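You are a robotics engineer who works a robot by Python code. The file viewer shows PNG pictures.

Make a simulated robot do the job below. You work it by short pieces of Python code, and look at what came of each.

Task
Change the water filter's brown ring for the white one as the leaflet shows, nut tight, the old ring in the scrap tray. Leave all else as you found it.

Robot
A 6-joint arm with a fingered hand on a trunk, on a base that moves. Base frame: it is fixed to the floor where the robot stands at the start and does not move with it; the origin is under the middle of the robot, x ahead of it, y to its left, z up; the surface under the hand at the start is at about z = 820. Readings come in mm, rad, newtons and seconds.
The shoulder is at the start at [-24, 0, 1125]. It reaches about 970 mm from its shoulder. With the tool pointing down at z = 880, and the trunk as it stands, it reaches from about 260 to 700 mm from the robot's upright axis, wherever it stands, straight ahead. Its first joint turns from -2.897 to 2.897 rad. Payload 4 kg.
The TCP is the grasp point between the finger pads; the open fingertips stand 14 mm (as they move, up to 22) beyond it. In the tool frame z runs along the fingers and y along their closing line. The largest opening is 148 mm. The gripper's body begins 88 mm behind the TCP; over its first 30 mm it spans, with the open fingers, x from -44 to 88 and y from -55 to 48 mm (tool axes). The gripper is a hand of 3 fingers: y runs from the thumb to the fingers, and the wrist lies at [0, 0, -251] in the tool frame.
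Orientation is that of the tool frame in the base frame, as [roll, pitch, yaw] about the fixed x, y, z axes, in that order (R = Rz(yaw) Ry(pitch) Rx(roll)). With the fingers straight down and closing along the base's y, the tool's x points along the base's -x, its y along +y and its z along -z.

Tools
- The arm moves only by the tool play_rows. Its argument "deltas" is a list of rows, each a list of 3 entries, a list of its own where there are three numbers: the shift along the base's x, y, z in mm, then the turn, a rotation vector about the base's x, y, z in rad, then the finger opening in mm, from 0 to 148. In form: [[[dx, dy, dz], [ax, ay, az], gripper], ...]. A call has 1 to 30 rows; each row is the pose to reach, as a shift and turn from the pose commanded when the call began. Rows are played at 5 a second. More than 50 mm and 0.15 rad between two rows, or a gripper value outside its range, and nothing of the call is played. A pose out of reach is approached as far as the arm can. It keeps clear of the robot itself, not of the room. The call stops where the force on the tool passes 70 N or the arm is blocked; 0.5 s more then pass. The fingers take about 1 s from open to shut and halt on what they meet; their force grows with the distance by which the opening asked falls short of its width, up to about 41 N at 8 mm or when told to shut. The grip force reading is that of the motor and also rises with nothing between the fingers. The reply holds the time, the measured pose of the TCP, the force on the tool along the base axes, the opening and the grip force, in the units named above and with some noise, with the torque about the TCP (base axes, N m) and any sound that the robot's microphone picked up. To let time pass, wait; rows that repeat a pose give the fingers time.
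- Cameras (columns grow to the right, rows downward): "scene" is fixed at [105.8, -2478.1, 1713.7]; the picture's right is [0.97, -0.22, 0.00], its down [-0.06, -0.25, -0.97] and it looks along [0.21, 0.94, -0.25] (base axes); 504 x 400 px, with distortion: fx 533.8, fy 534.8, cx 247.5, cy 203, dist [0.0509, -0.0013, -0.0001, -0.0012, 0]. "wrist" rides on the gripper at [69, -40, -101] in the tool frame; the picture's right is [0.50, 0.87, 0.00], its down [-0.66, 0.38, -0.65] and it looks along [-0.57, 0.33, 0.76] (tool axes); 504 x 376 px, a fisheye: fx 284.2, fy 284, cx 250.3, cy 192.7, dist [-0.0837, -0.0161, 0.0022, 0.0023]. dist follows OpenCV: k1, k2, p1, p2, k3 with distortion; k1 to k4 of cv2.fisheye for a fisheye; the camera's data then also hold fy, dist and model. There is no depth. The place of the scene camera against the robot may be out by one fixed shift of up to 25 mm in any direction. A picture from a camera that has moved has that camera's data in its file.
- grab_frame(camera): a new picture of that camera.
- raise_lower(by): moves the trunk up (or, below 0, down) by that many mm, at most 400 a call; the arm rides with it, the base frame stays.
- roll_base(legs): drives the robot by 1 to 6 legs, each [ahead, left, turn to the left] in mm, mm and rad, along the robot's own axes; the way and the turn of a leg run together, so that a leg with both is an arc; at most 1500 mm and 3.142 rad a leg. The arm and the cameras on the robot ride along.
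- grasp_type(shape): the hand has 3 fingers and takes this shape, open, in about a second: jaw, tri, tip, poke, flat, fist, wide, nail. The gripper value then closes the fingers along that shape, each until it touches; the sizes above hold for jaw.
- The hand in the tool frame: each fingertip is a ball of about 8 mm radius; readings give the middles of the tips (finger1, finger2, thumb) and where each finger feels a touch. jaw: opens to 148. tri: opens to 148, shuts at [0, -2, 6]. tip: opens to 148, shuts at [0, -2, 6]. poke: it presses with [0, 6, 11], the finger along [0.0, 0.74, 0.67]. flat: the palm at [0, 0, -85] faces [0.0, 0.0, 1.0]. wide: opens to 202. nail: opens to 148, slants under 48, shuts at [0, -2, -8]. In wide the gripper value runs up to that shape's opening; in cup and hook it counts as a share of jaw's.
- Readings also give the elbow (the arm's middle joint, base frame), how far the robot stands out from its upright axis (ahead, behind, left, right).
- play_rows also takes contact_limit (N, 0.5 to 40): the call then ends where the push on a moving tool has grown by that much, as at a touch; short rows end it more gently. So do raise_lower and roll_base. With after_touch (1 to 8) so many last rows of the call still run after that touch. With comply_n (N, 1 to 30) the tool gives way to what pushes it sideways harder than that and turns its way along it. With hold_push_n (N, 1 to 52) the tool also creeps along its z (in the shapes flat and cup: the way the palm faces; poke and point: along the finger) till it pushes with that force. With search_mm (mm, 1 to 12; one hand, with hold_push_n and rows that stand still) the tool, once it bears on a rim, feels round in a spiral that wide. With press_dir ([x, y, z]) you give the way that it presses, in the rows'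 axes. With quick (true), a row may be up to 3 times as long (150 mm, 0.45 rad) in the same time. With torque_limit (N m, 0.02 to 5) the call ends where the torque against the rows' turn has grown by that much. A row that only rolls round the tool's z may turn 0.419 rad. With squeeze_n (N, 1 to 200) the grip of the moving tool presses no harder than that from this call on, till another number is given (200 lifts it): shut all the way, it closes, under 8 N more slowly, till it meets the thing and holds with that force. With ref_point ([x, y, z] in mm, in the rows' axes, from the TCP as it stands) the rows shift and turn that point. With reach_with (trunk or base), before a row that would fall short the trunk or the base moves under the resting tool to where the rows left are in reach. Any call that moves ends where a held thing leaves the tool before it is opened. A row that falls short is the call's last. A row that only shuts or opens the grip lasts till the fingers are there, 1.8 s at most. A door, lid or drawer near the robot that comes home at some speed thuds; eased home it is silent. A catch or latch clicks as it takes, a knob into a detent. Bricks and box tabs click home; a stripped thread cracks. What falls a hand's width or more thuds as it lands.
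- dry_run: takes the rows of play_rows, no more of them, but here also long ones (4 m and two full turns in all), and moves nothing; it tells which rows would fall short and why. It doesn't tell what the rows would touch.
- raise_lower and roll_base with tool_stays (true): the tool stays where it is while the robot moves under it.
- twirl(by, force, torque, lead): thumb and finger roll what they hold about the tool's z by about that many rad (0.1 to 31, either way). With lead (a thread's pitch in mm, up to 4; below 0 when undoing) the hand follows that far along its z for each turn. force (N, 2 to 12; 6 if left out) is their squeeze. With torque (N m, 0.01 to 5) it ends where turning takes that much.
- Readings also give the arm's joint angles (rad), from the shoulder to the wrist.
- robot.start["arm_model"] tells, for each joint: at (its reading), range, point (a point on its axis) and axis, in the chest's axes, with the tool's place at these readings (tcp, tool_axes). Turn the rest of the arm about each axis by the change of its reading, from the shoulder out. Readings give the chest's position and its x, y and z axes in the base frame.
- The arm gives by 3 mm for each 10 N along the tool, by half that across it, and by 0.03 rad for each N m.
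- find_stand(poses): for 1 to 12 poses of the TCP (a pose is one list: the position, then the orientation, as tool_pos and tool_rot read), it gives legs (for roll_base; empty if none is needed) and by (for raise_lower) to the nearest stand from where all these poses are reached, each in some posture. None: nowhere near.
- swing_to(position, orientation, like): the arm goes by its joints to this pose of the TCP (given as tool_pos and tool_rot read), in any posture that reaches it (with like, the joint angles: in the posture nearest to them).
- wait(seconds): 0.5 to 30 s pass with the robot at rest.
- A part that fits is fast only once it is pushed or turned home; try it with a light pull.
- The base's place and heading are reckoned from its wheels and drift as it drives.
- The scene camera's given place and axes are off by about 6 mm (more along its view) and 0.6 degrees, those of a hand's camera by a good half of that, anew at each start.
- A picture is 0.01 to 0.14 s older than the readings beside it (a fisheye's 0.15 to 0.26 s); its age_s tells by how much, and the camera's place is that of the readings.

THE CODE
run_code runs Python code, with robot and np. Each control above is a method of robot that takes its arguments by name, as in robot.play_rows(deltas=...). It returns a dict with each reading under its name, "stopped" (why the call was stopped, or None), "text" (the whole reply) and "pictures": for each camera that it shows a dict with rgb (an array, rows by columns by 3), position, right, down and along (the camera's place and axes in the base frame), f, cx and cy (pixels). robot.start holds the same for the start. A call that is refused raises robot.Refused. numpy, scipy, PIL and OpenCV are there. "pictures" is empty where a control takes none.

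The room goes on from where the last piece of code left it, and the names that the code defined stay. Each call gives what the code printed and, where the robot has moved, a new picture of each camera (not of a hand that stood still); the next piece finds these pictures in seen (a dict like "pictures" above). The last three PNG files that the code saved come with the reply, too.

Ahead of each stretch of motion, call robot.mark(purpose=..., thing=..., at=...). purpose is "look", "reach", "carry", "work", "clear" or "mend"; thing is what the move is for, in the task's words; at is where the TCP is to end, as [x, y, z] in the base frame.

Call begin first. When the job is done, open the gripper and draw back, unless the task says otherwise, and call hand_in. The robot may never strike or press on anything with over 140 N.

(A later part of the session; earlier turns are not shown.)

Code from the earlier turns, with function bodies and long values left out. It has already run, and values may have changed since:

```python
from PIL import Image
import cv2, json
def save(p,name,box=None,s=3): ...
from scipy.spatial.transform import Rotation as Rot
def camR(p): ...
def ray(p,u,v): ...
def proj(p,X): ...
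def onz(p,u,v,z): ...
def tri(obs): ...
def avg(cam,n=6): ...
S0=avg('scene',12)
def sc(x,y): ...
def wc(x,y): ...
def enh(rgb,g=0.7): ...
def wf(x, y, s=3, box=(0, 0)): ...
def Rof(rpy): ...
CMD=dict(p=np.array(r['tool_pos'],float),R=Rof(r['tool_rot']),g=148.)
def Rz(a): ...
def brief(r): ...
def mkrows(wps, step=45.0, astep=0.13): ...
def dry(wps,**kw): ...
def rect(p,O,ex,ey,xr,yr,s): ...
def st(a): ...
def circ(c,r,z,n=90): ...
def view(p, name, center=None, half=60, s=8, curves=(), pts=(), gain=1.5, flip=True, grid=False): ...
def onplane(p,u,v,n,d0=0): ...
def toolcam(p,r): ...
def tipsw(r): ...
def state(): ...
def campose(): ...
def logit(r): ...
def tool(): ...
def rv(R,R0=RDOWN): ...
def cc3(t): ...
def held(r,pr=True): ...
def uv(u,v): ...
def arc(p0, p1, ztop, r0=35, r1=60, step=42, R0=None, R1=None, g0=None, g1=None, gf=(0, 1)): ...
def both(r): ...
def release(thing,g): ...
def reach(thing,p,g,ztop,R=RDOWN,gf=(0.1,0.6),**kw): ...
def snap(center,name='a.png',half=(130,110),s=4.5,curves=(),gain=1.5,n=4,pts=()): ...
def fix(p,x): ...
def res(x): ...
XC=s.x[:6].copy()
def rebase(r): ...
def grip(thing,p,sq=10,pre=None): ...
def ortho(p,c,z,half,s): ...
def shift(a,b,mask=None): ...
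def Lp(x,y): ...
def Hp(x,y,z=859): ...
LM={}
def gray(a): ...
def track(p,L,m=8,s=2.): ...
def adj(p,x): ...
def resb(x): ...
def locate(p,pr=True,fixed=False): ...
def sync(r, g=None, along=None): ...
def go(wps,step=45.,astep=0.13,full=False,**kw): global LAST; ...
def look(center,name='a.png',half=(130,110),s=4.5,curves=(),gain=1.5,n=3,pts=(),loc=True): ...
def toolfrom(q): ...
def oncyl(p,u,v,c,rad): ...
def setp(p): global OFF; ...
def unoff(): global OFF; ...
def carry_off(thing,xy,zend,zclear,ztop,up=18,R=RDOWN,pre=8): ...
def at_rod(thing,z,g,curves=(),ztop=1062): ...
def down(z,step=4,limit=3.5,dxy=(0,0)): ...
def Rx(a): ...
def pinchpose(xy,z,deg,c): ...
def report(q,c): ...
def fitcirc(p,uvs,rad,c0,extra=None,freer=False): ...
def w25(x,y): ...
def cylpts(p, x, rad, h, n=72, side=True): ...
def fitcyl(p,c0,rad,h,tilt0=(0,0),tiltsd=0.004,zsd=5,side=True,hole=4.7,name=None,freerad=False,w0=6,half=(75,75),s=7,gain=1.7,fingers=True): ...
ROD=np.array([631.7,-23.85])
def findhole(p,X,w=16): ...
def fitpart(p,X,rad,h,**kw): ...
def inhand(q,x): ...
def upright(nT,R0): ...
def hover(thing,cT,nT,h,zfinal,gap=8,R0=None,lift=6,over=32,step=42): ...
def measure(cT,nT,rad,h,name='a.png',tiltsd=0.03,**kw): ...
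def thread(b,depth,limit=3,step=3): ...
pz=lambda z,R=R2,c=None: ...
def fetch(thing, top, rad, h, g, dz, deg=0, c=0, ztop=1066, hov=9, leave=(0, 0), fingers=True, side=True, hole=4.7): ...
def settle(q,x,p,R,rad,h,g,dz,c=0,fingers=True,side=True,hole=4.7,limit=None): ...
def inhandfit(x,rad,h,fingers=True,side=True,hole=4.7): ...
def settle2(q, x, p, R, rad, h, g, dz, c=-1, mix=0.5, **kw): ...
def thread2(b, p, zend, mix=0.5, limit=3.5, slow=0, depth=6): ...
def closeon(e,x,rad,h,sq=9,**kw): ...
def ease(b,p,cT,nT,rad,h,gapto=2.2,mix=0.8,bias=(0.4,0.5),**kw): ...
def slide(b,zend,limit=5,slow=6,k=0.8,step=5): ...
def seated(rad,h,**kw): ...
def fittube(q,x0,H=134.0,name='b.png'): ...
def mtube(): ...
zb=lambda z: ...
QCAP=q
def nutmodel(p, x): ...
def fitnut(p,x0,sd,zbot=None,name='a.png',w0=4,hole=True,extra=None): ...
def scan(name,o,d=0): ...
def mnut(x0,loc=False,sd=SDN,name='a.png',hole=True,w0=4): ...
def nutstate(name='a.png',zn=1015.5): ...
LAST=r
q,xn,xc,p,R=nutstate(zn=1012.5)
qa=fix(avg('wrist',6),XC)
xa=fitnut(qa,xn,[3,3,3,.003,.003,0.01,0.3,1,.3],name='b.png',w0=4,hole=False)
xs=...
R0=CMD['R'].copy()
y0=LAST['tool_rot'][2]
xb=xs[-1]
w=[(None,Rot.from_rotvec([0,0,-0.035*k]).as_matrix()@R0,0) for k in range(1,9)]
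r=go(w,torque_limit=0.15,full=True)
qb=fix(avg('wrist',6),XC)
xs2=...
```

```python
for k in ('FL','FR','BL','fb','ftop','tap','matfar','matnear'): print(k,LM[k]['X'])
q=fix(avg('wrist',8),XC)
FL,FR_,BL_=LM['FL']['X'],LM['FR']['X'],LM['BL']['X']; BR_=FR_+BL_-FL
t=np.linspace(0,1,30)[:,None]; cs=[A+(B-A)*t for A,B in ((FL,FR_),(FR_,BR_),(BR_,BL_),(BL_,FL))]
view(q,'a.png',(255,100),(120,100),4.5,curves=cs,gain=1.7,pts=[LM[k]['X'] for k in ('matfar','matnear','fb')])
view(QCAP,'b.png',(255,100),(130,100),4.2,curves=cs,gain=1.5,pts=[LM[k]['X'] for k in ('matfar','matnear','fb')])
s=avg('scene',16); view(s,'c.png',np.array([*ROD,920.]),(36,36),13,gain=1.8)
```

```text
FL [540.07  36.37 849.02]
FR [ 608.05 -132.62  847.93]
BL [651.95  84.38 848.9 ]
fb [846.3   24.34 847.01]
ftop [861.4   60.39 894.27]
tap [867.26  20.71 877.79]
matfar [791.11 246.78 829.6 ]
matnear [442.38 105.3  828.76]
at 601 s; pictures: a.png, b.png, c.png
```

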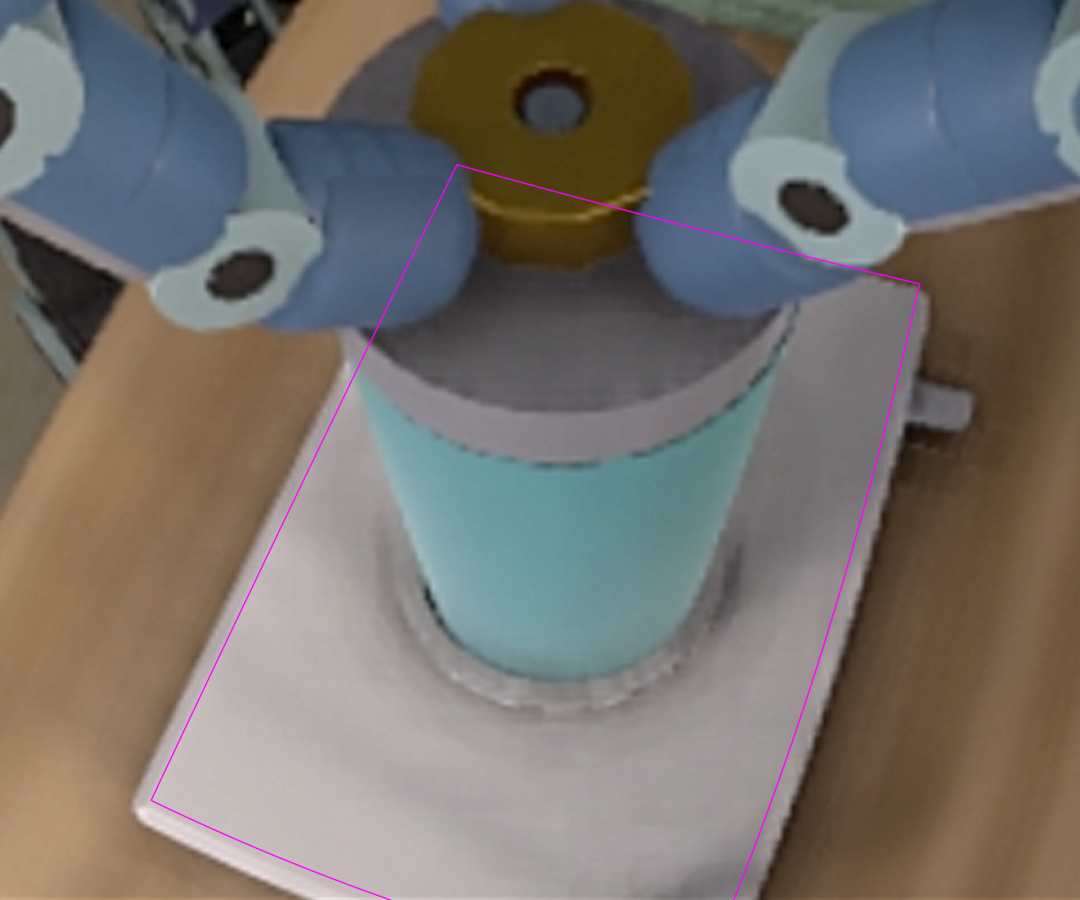

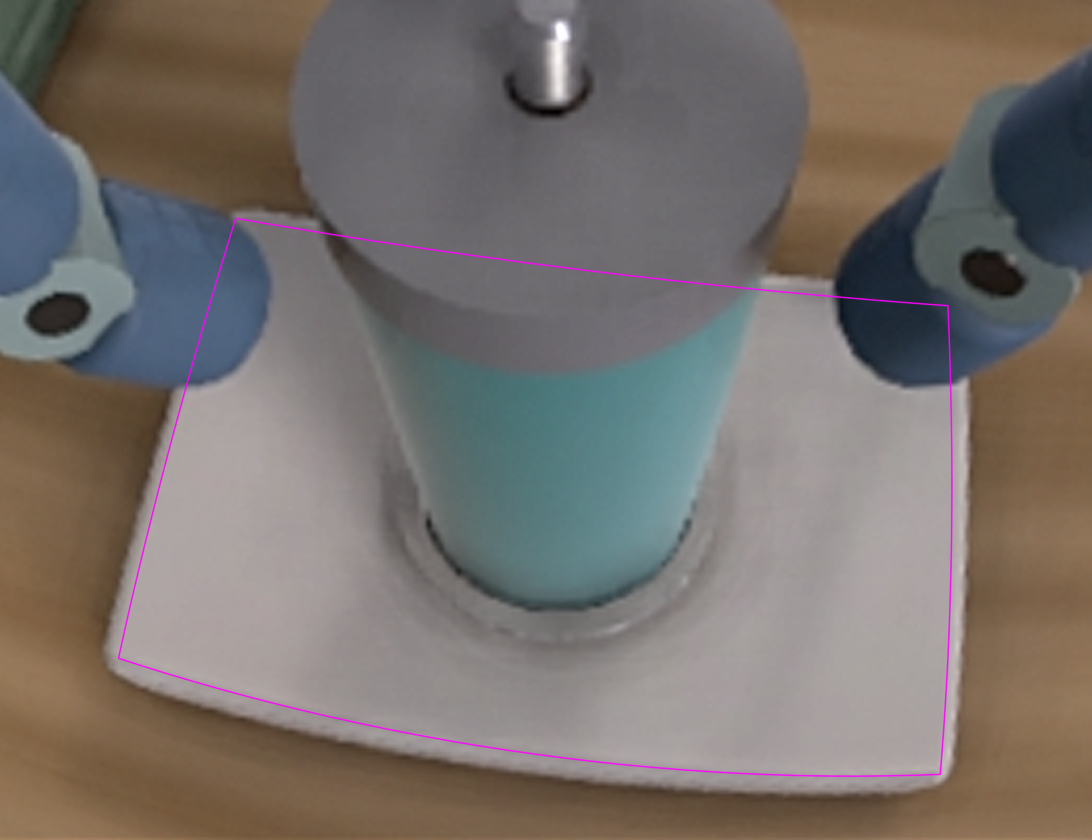

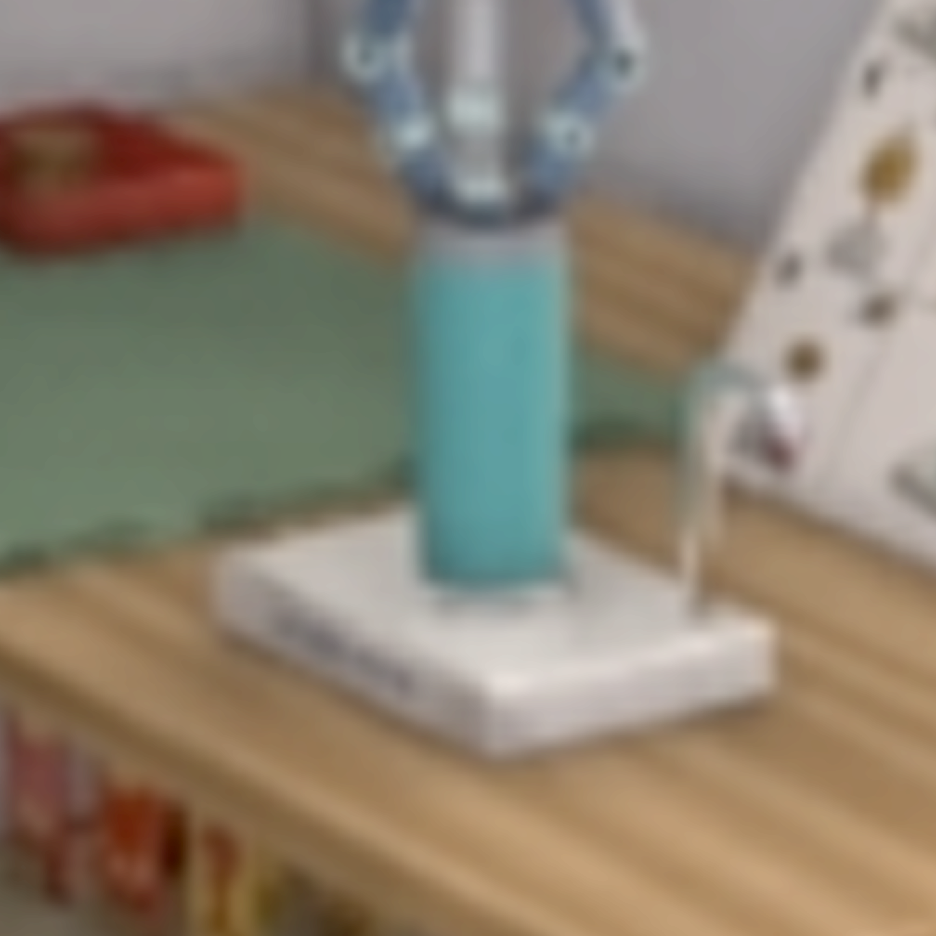

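```python
robot.mark(purpose="work",thing="nut",at=[631.3,-24.6,1013.5])
R0=CMD['R'].copy(); y0=LAST['tool_rot'][2]; xb=xs2[-1]; p0=CMD['p']+[0.3,0.8,0.3]
w=[(p0,Rot.from_rotvec([0,0,-0.01]).as_matrix()@R0,0)]+[(p0,Rot.from_rotvec([0,0,-0.02*k]).as_matrix()@R0,0) for k in range(1,8)]
r=go(w,torque_limit=0.17,squeeze_n=40,full=True); logit(r); print('hand turned deg',np.degrees(r['tool_rot'][2]-y0))
qb=fix(avg('wrist',6),XC); xs3=[fitnut(qb,[*xb[:7],xb[7]-k,4.3],[3,3,3,.003,.003,0.01,0.3,1,.3],name=nm,w0=4,hole=False) for k,nm in ((0.12,None),(0,'b.png'))]
```

```text
time_s: 603.7
tool_pos: [632.4, -25.9, 1012.8]
tool_rot: [3.133, 0.006, -1.507]
ft_force: [1.5, -8.8, 0.7]
moment: [0.05, 0.04, 0.41]
opening: 30.1
gripper_force: 39.5
shape: tip
fingertips: [[15.1, 7.2, 2.8], [-16.5, 12.1, 3.7], [-0.8, -18.5, 2.8]]
touch: [[11.1, 6.8, 2.9], [-11.9, 9.0, 3.9], [-0.6, -14.4, 4.0]]
joint angles: [0.211, 0.445, 0.0, 1.571, 0.037, 1.005, 2.84]
elbow: [332.2, 46.3, 1420.3]
joints allow a turn about the tool's z of: [0.0, -5.76]
trunk travel left (down, up): [-275.0, 42.0]
robot x, y, heading: [127.2, 89.4, -0.01]
stands out: [575.0, 278.0, 329.0, 260.0]
chest position: [67.7, 87.6, 1129.5]
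chest axes: [[0.9911, -0.0083, -0.1325], [0.0085, 1.0, 0.001], [0.1325, -0.0021, 0.9912]]
hand turned deg -7.505747116213785
   nut top [ 631.32  -25.74 1014.11] tilt [-0.24  0.16] R 15.20 h 9.12 phase -14.8 hole 4.30 n 29 med 0.14
   nut top [ 631.19  -25.59 1013.88] tilt [-0.28  0.15] R 15.20 h 9.21 phase -13.8 hole 4.30 n 29 med 0.16
at 604 s; pictures: scene, wrist, b.png
```

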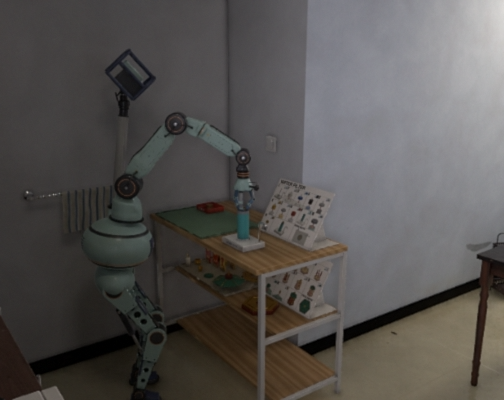

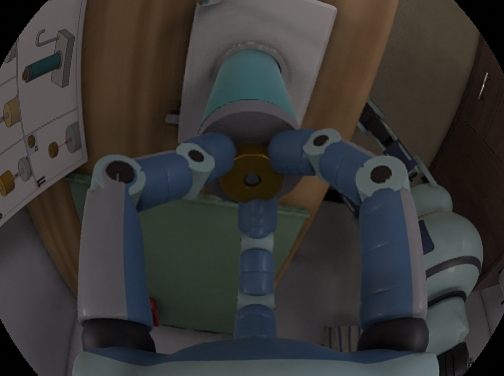

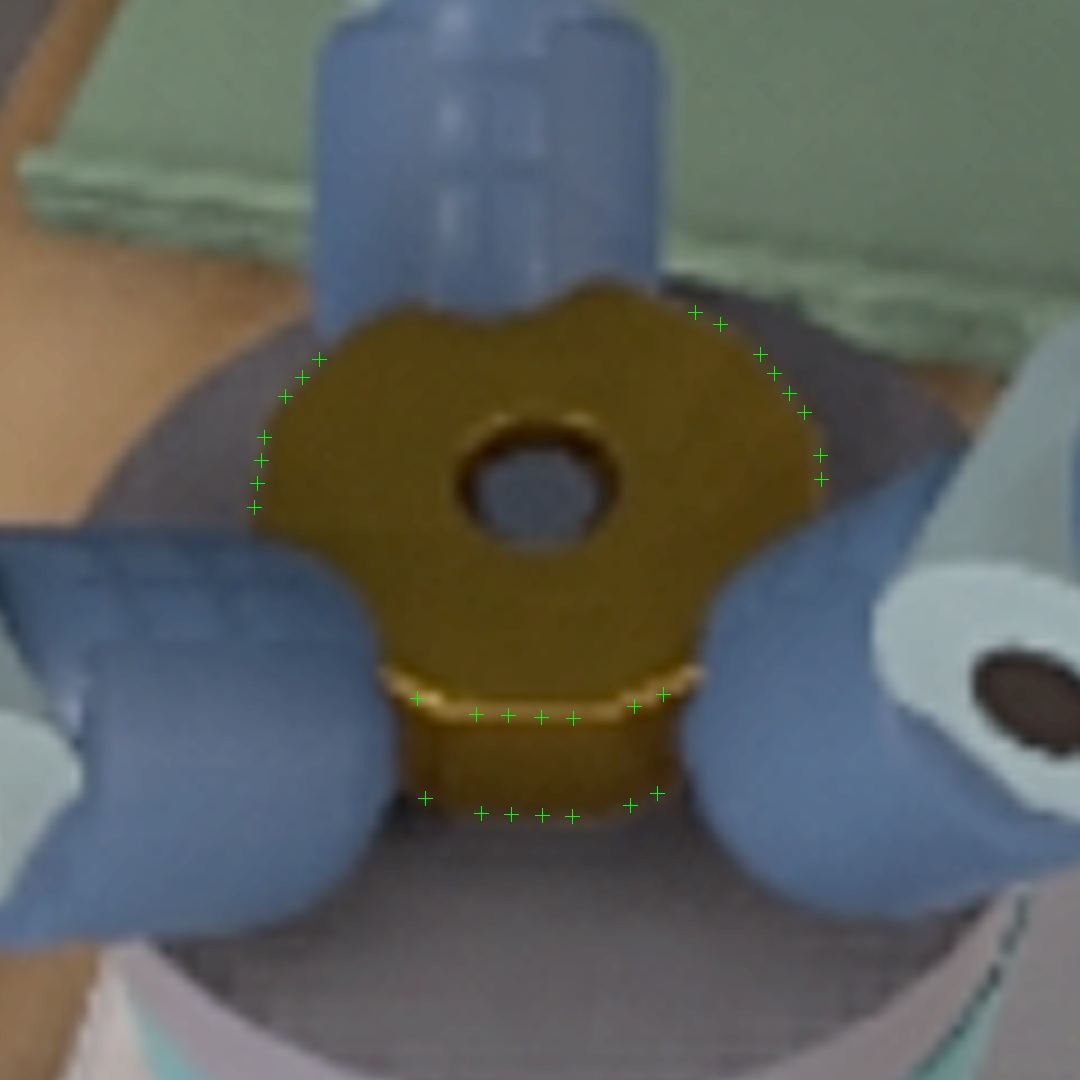

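```python
robot.mark(purpose="clear",thing="nut",at=[570.,-40.,1130.])
p0=CMD['p'].copy()
r=go([(p0+[0,-0.5,0.7],None,48)]); logit(r)
if not any(t is not None and t[2]<10 for t in (r.get('touch') or [])):
    r=go([(p0+[0,0,10],None,60),(p0+[0,0,35],None,70),(p0+[-14,-4,68],None,76),(p0+[-38,-10,98],None,80),([574,-39,1127],None,80),([570,-40,1130],None,80)],full=True); logit(r)
q=fix(avg('wrist',8),XC)
view(q,'a.png',(252,188),(250,186),2.3,gain=1.6)
view(q,'b.png',np.array([*ROD,960.]),(70,70),7.5,gain=1.6)
s=avg('scene',16); view(s,'c.png',np.array([620,100,920.]),(85,60),6.5,gain=1.8)
```

```text
stop: None | t 606.2 pos [630.3, -21.7, 1013.1] rot [3.138, 0.007, -1.521] F [-0.2, 0.2, -0.1] M [-0.02, -0.02, -0.02] open 48.4 gf 0.1
   tips [[27.7, 17.0, 6.1], [-27.3, 16.4, 5.7], [-0.2, -31.9, 6.1]] {}
time_s: 607.7
tool_pos: [567.2, -38.1, 1130.6]
tool_rot: [3.139, 0.004, -1.522]
ft_force: [0.1, 0.3, 0.0]
moment: [-0.01, -0.01, 0.01]
opening: 79.7
gripper_force: 0.3
shape: tip
fingertips: [[40.3, 24.2, 6.3], [-41.2, 23.6, 6.2], [-0.4, -47.6, 5.9]]
joint angles: [0.279, 0.183, 0.0, 1.628, 0.044, 1.208, 2.791]
elbow: [244.6, 58.9, 1471.4]
joints allow a turn about the tool's z of: [0.175, -5.76]
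trunk travel left (down, up): [-275.0, 42.0]
robot x, y, heading: [127.2, 89.4, -0.01]
stands out: [525.0, 278.0, 330.0, 260.0]
chest position: [69.0, 87.7, 1129.9]
chest axes: [[0.9912, -0.0084, -0.1322], [0.0084, 1.0, -0.0001], [0.1322, -0.0011, 0.9912]]
at 608 s; pictures: scene, wrist, a.png, b.png, c.png
```

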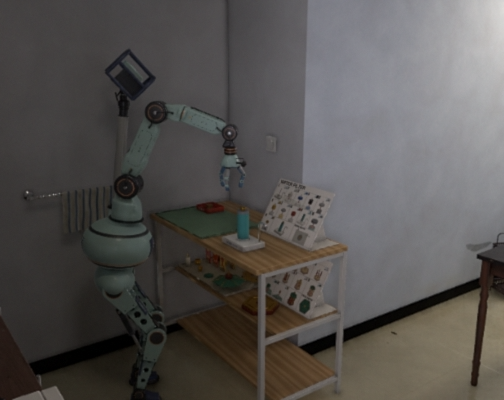

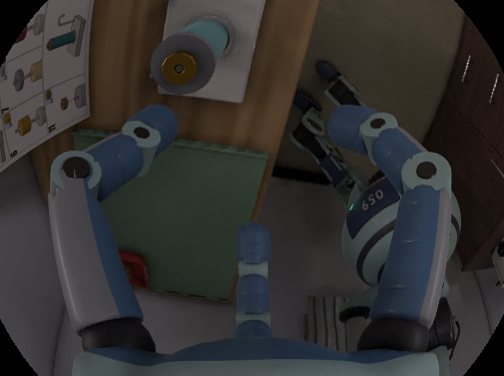

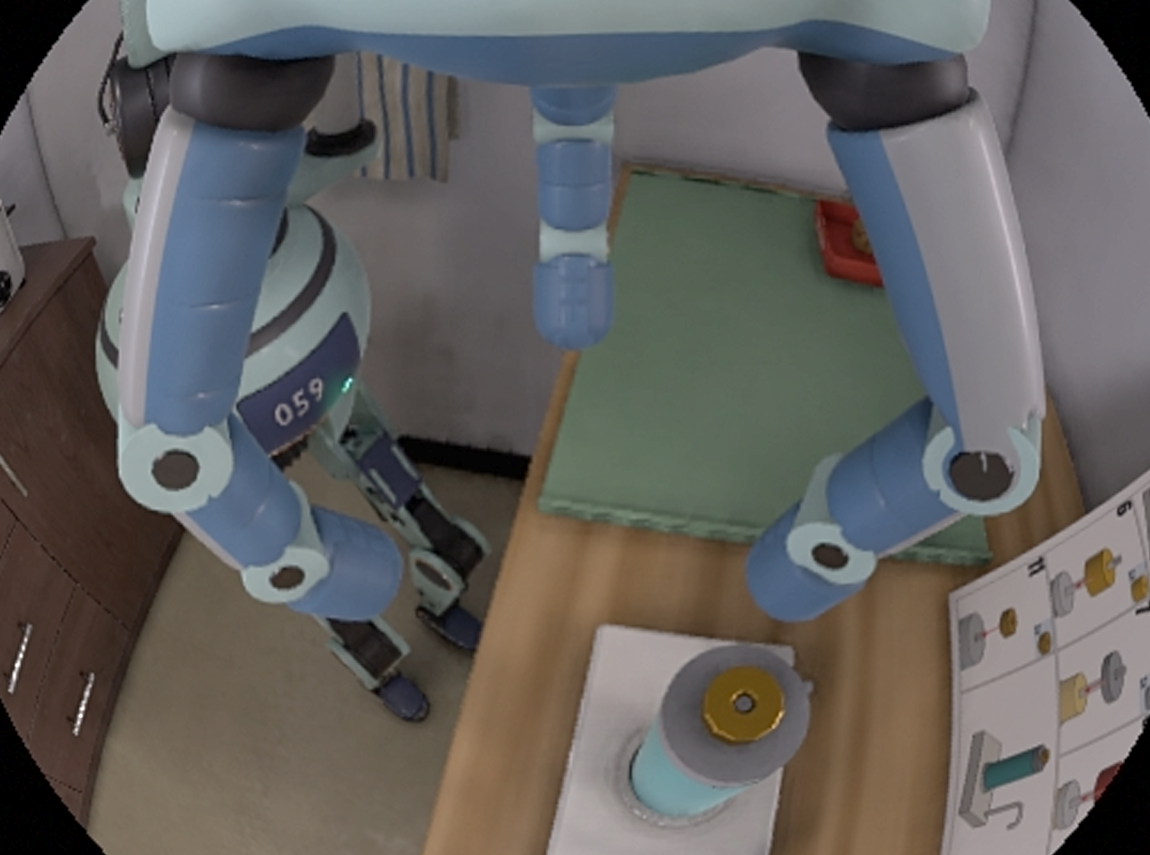

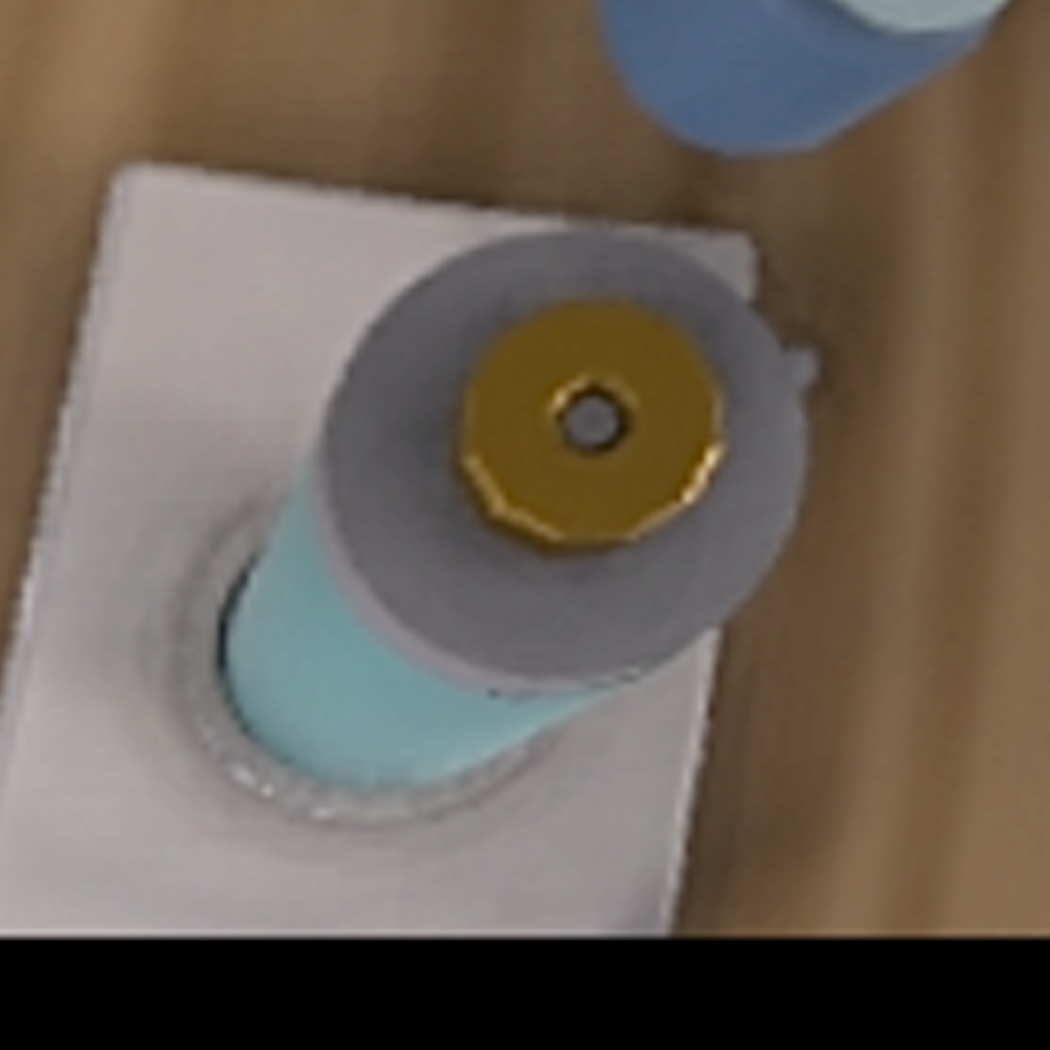

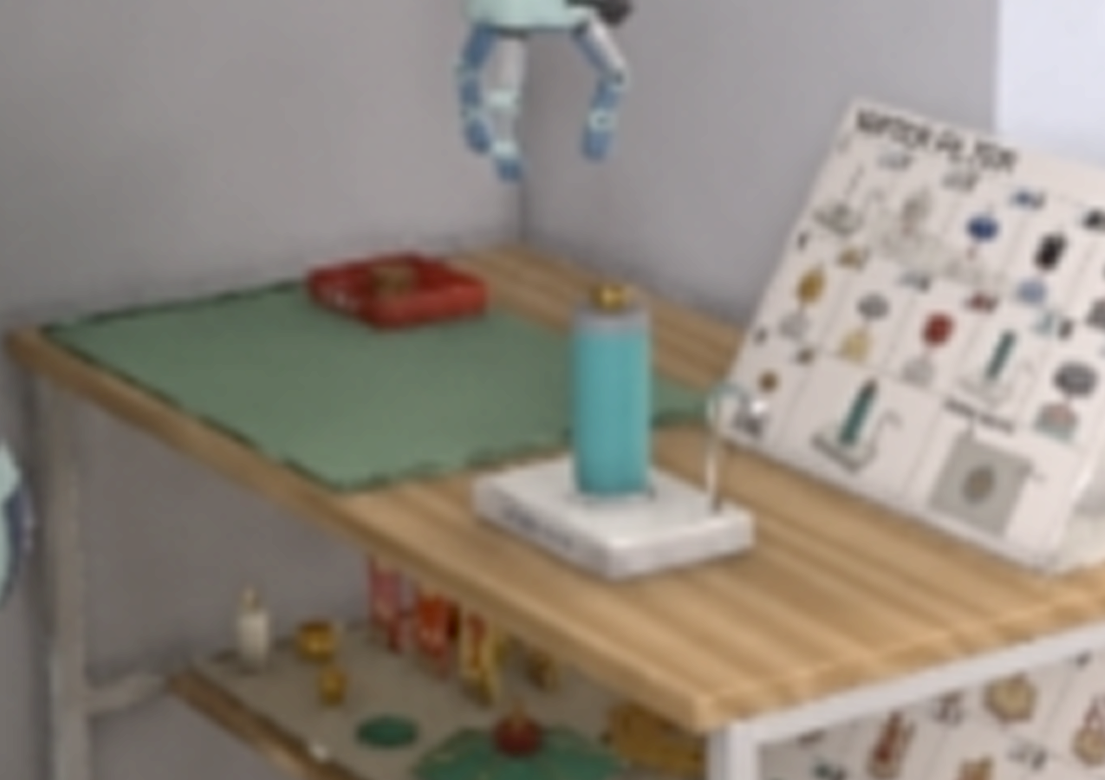

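```python
s0=robot.start['pictures']['scene']['rgb'] if not isinstance(S0,dict) or 'rgb' not in S0 else S0['rgb']
crop=lambda im:cv2.resize(np.clip(im[165:340,140:360].astype(float)*1.5,0,255).astype(np.uint8),None,fx=3.6,fy=3.6,interpolation=cv2.INTER_CUBIC)
Image.fromarray(np.hstack([crop(s0),crop(s['rgb'])])).save('a.png')
d=np.abs(s['rgb'].astype(float)*s0.mean()/s['rgb'].mean()-s0.astype(float)).max(2)
Image.fromarray(cv2.resize(np.clip(d*5,0,255).astype(np.uint8),None,fx=2,fy=2)).save('b.png')
```

```text
at 608 s; pictures: a.png, b.png
```

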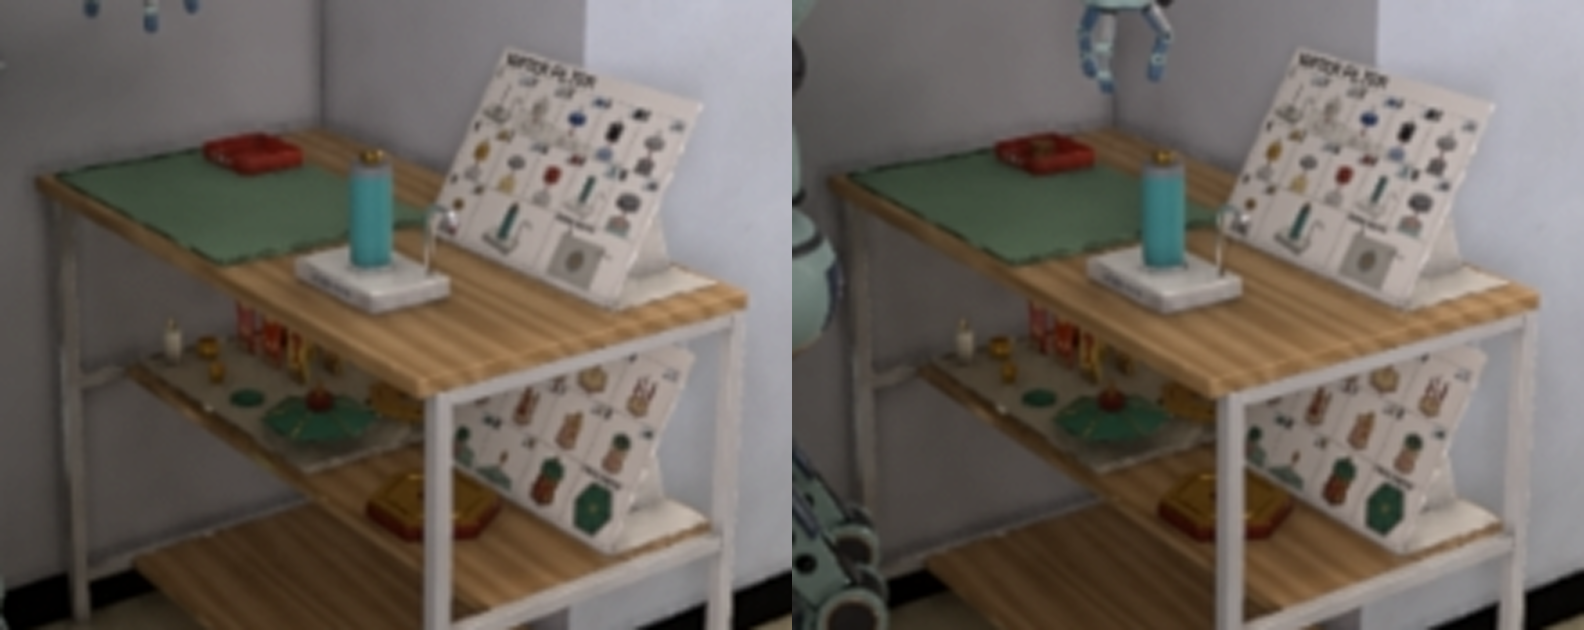

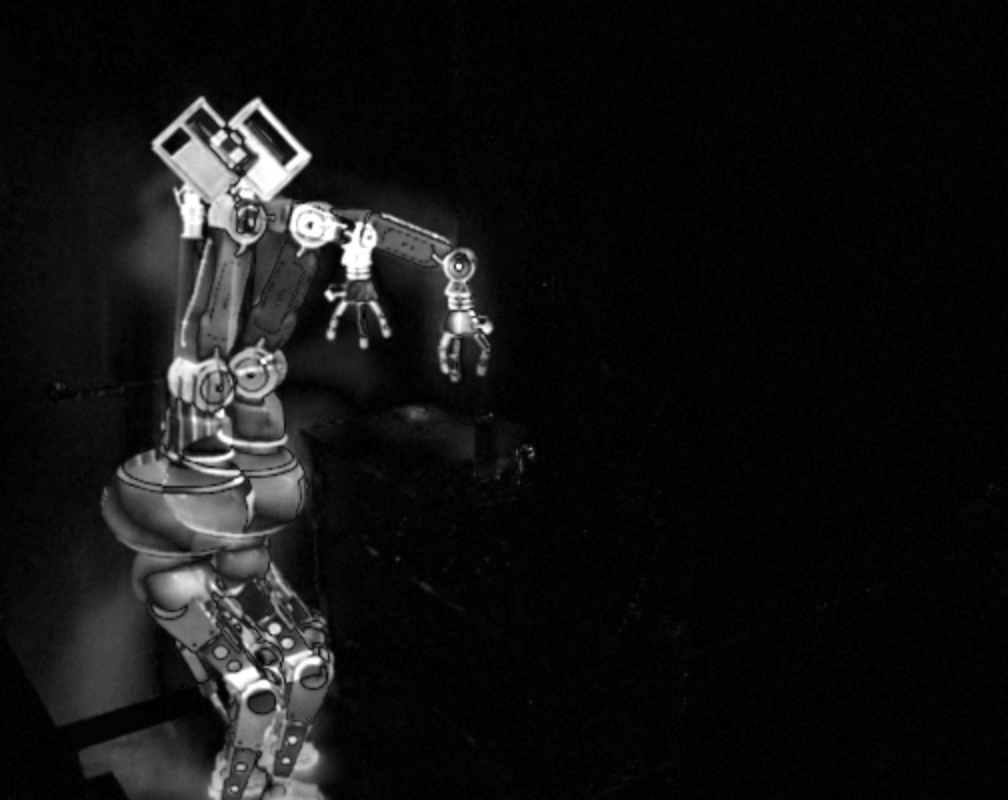

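Request:
hand_in()

```text
Handed in.
```

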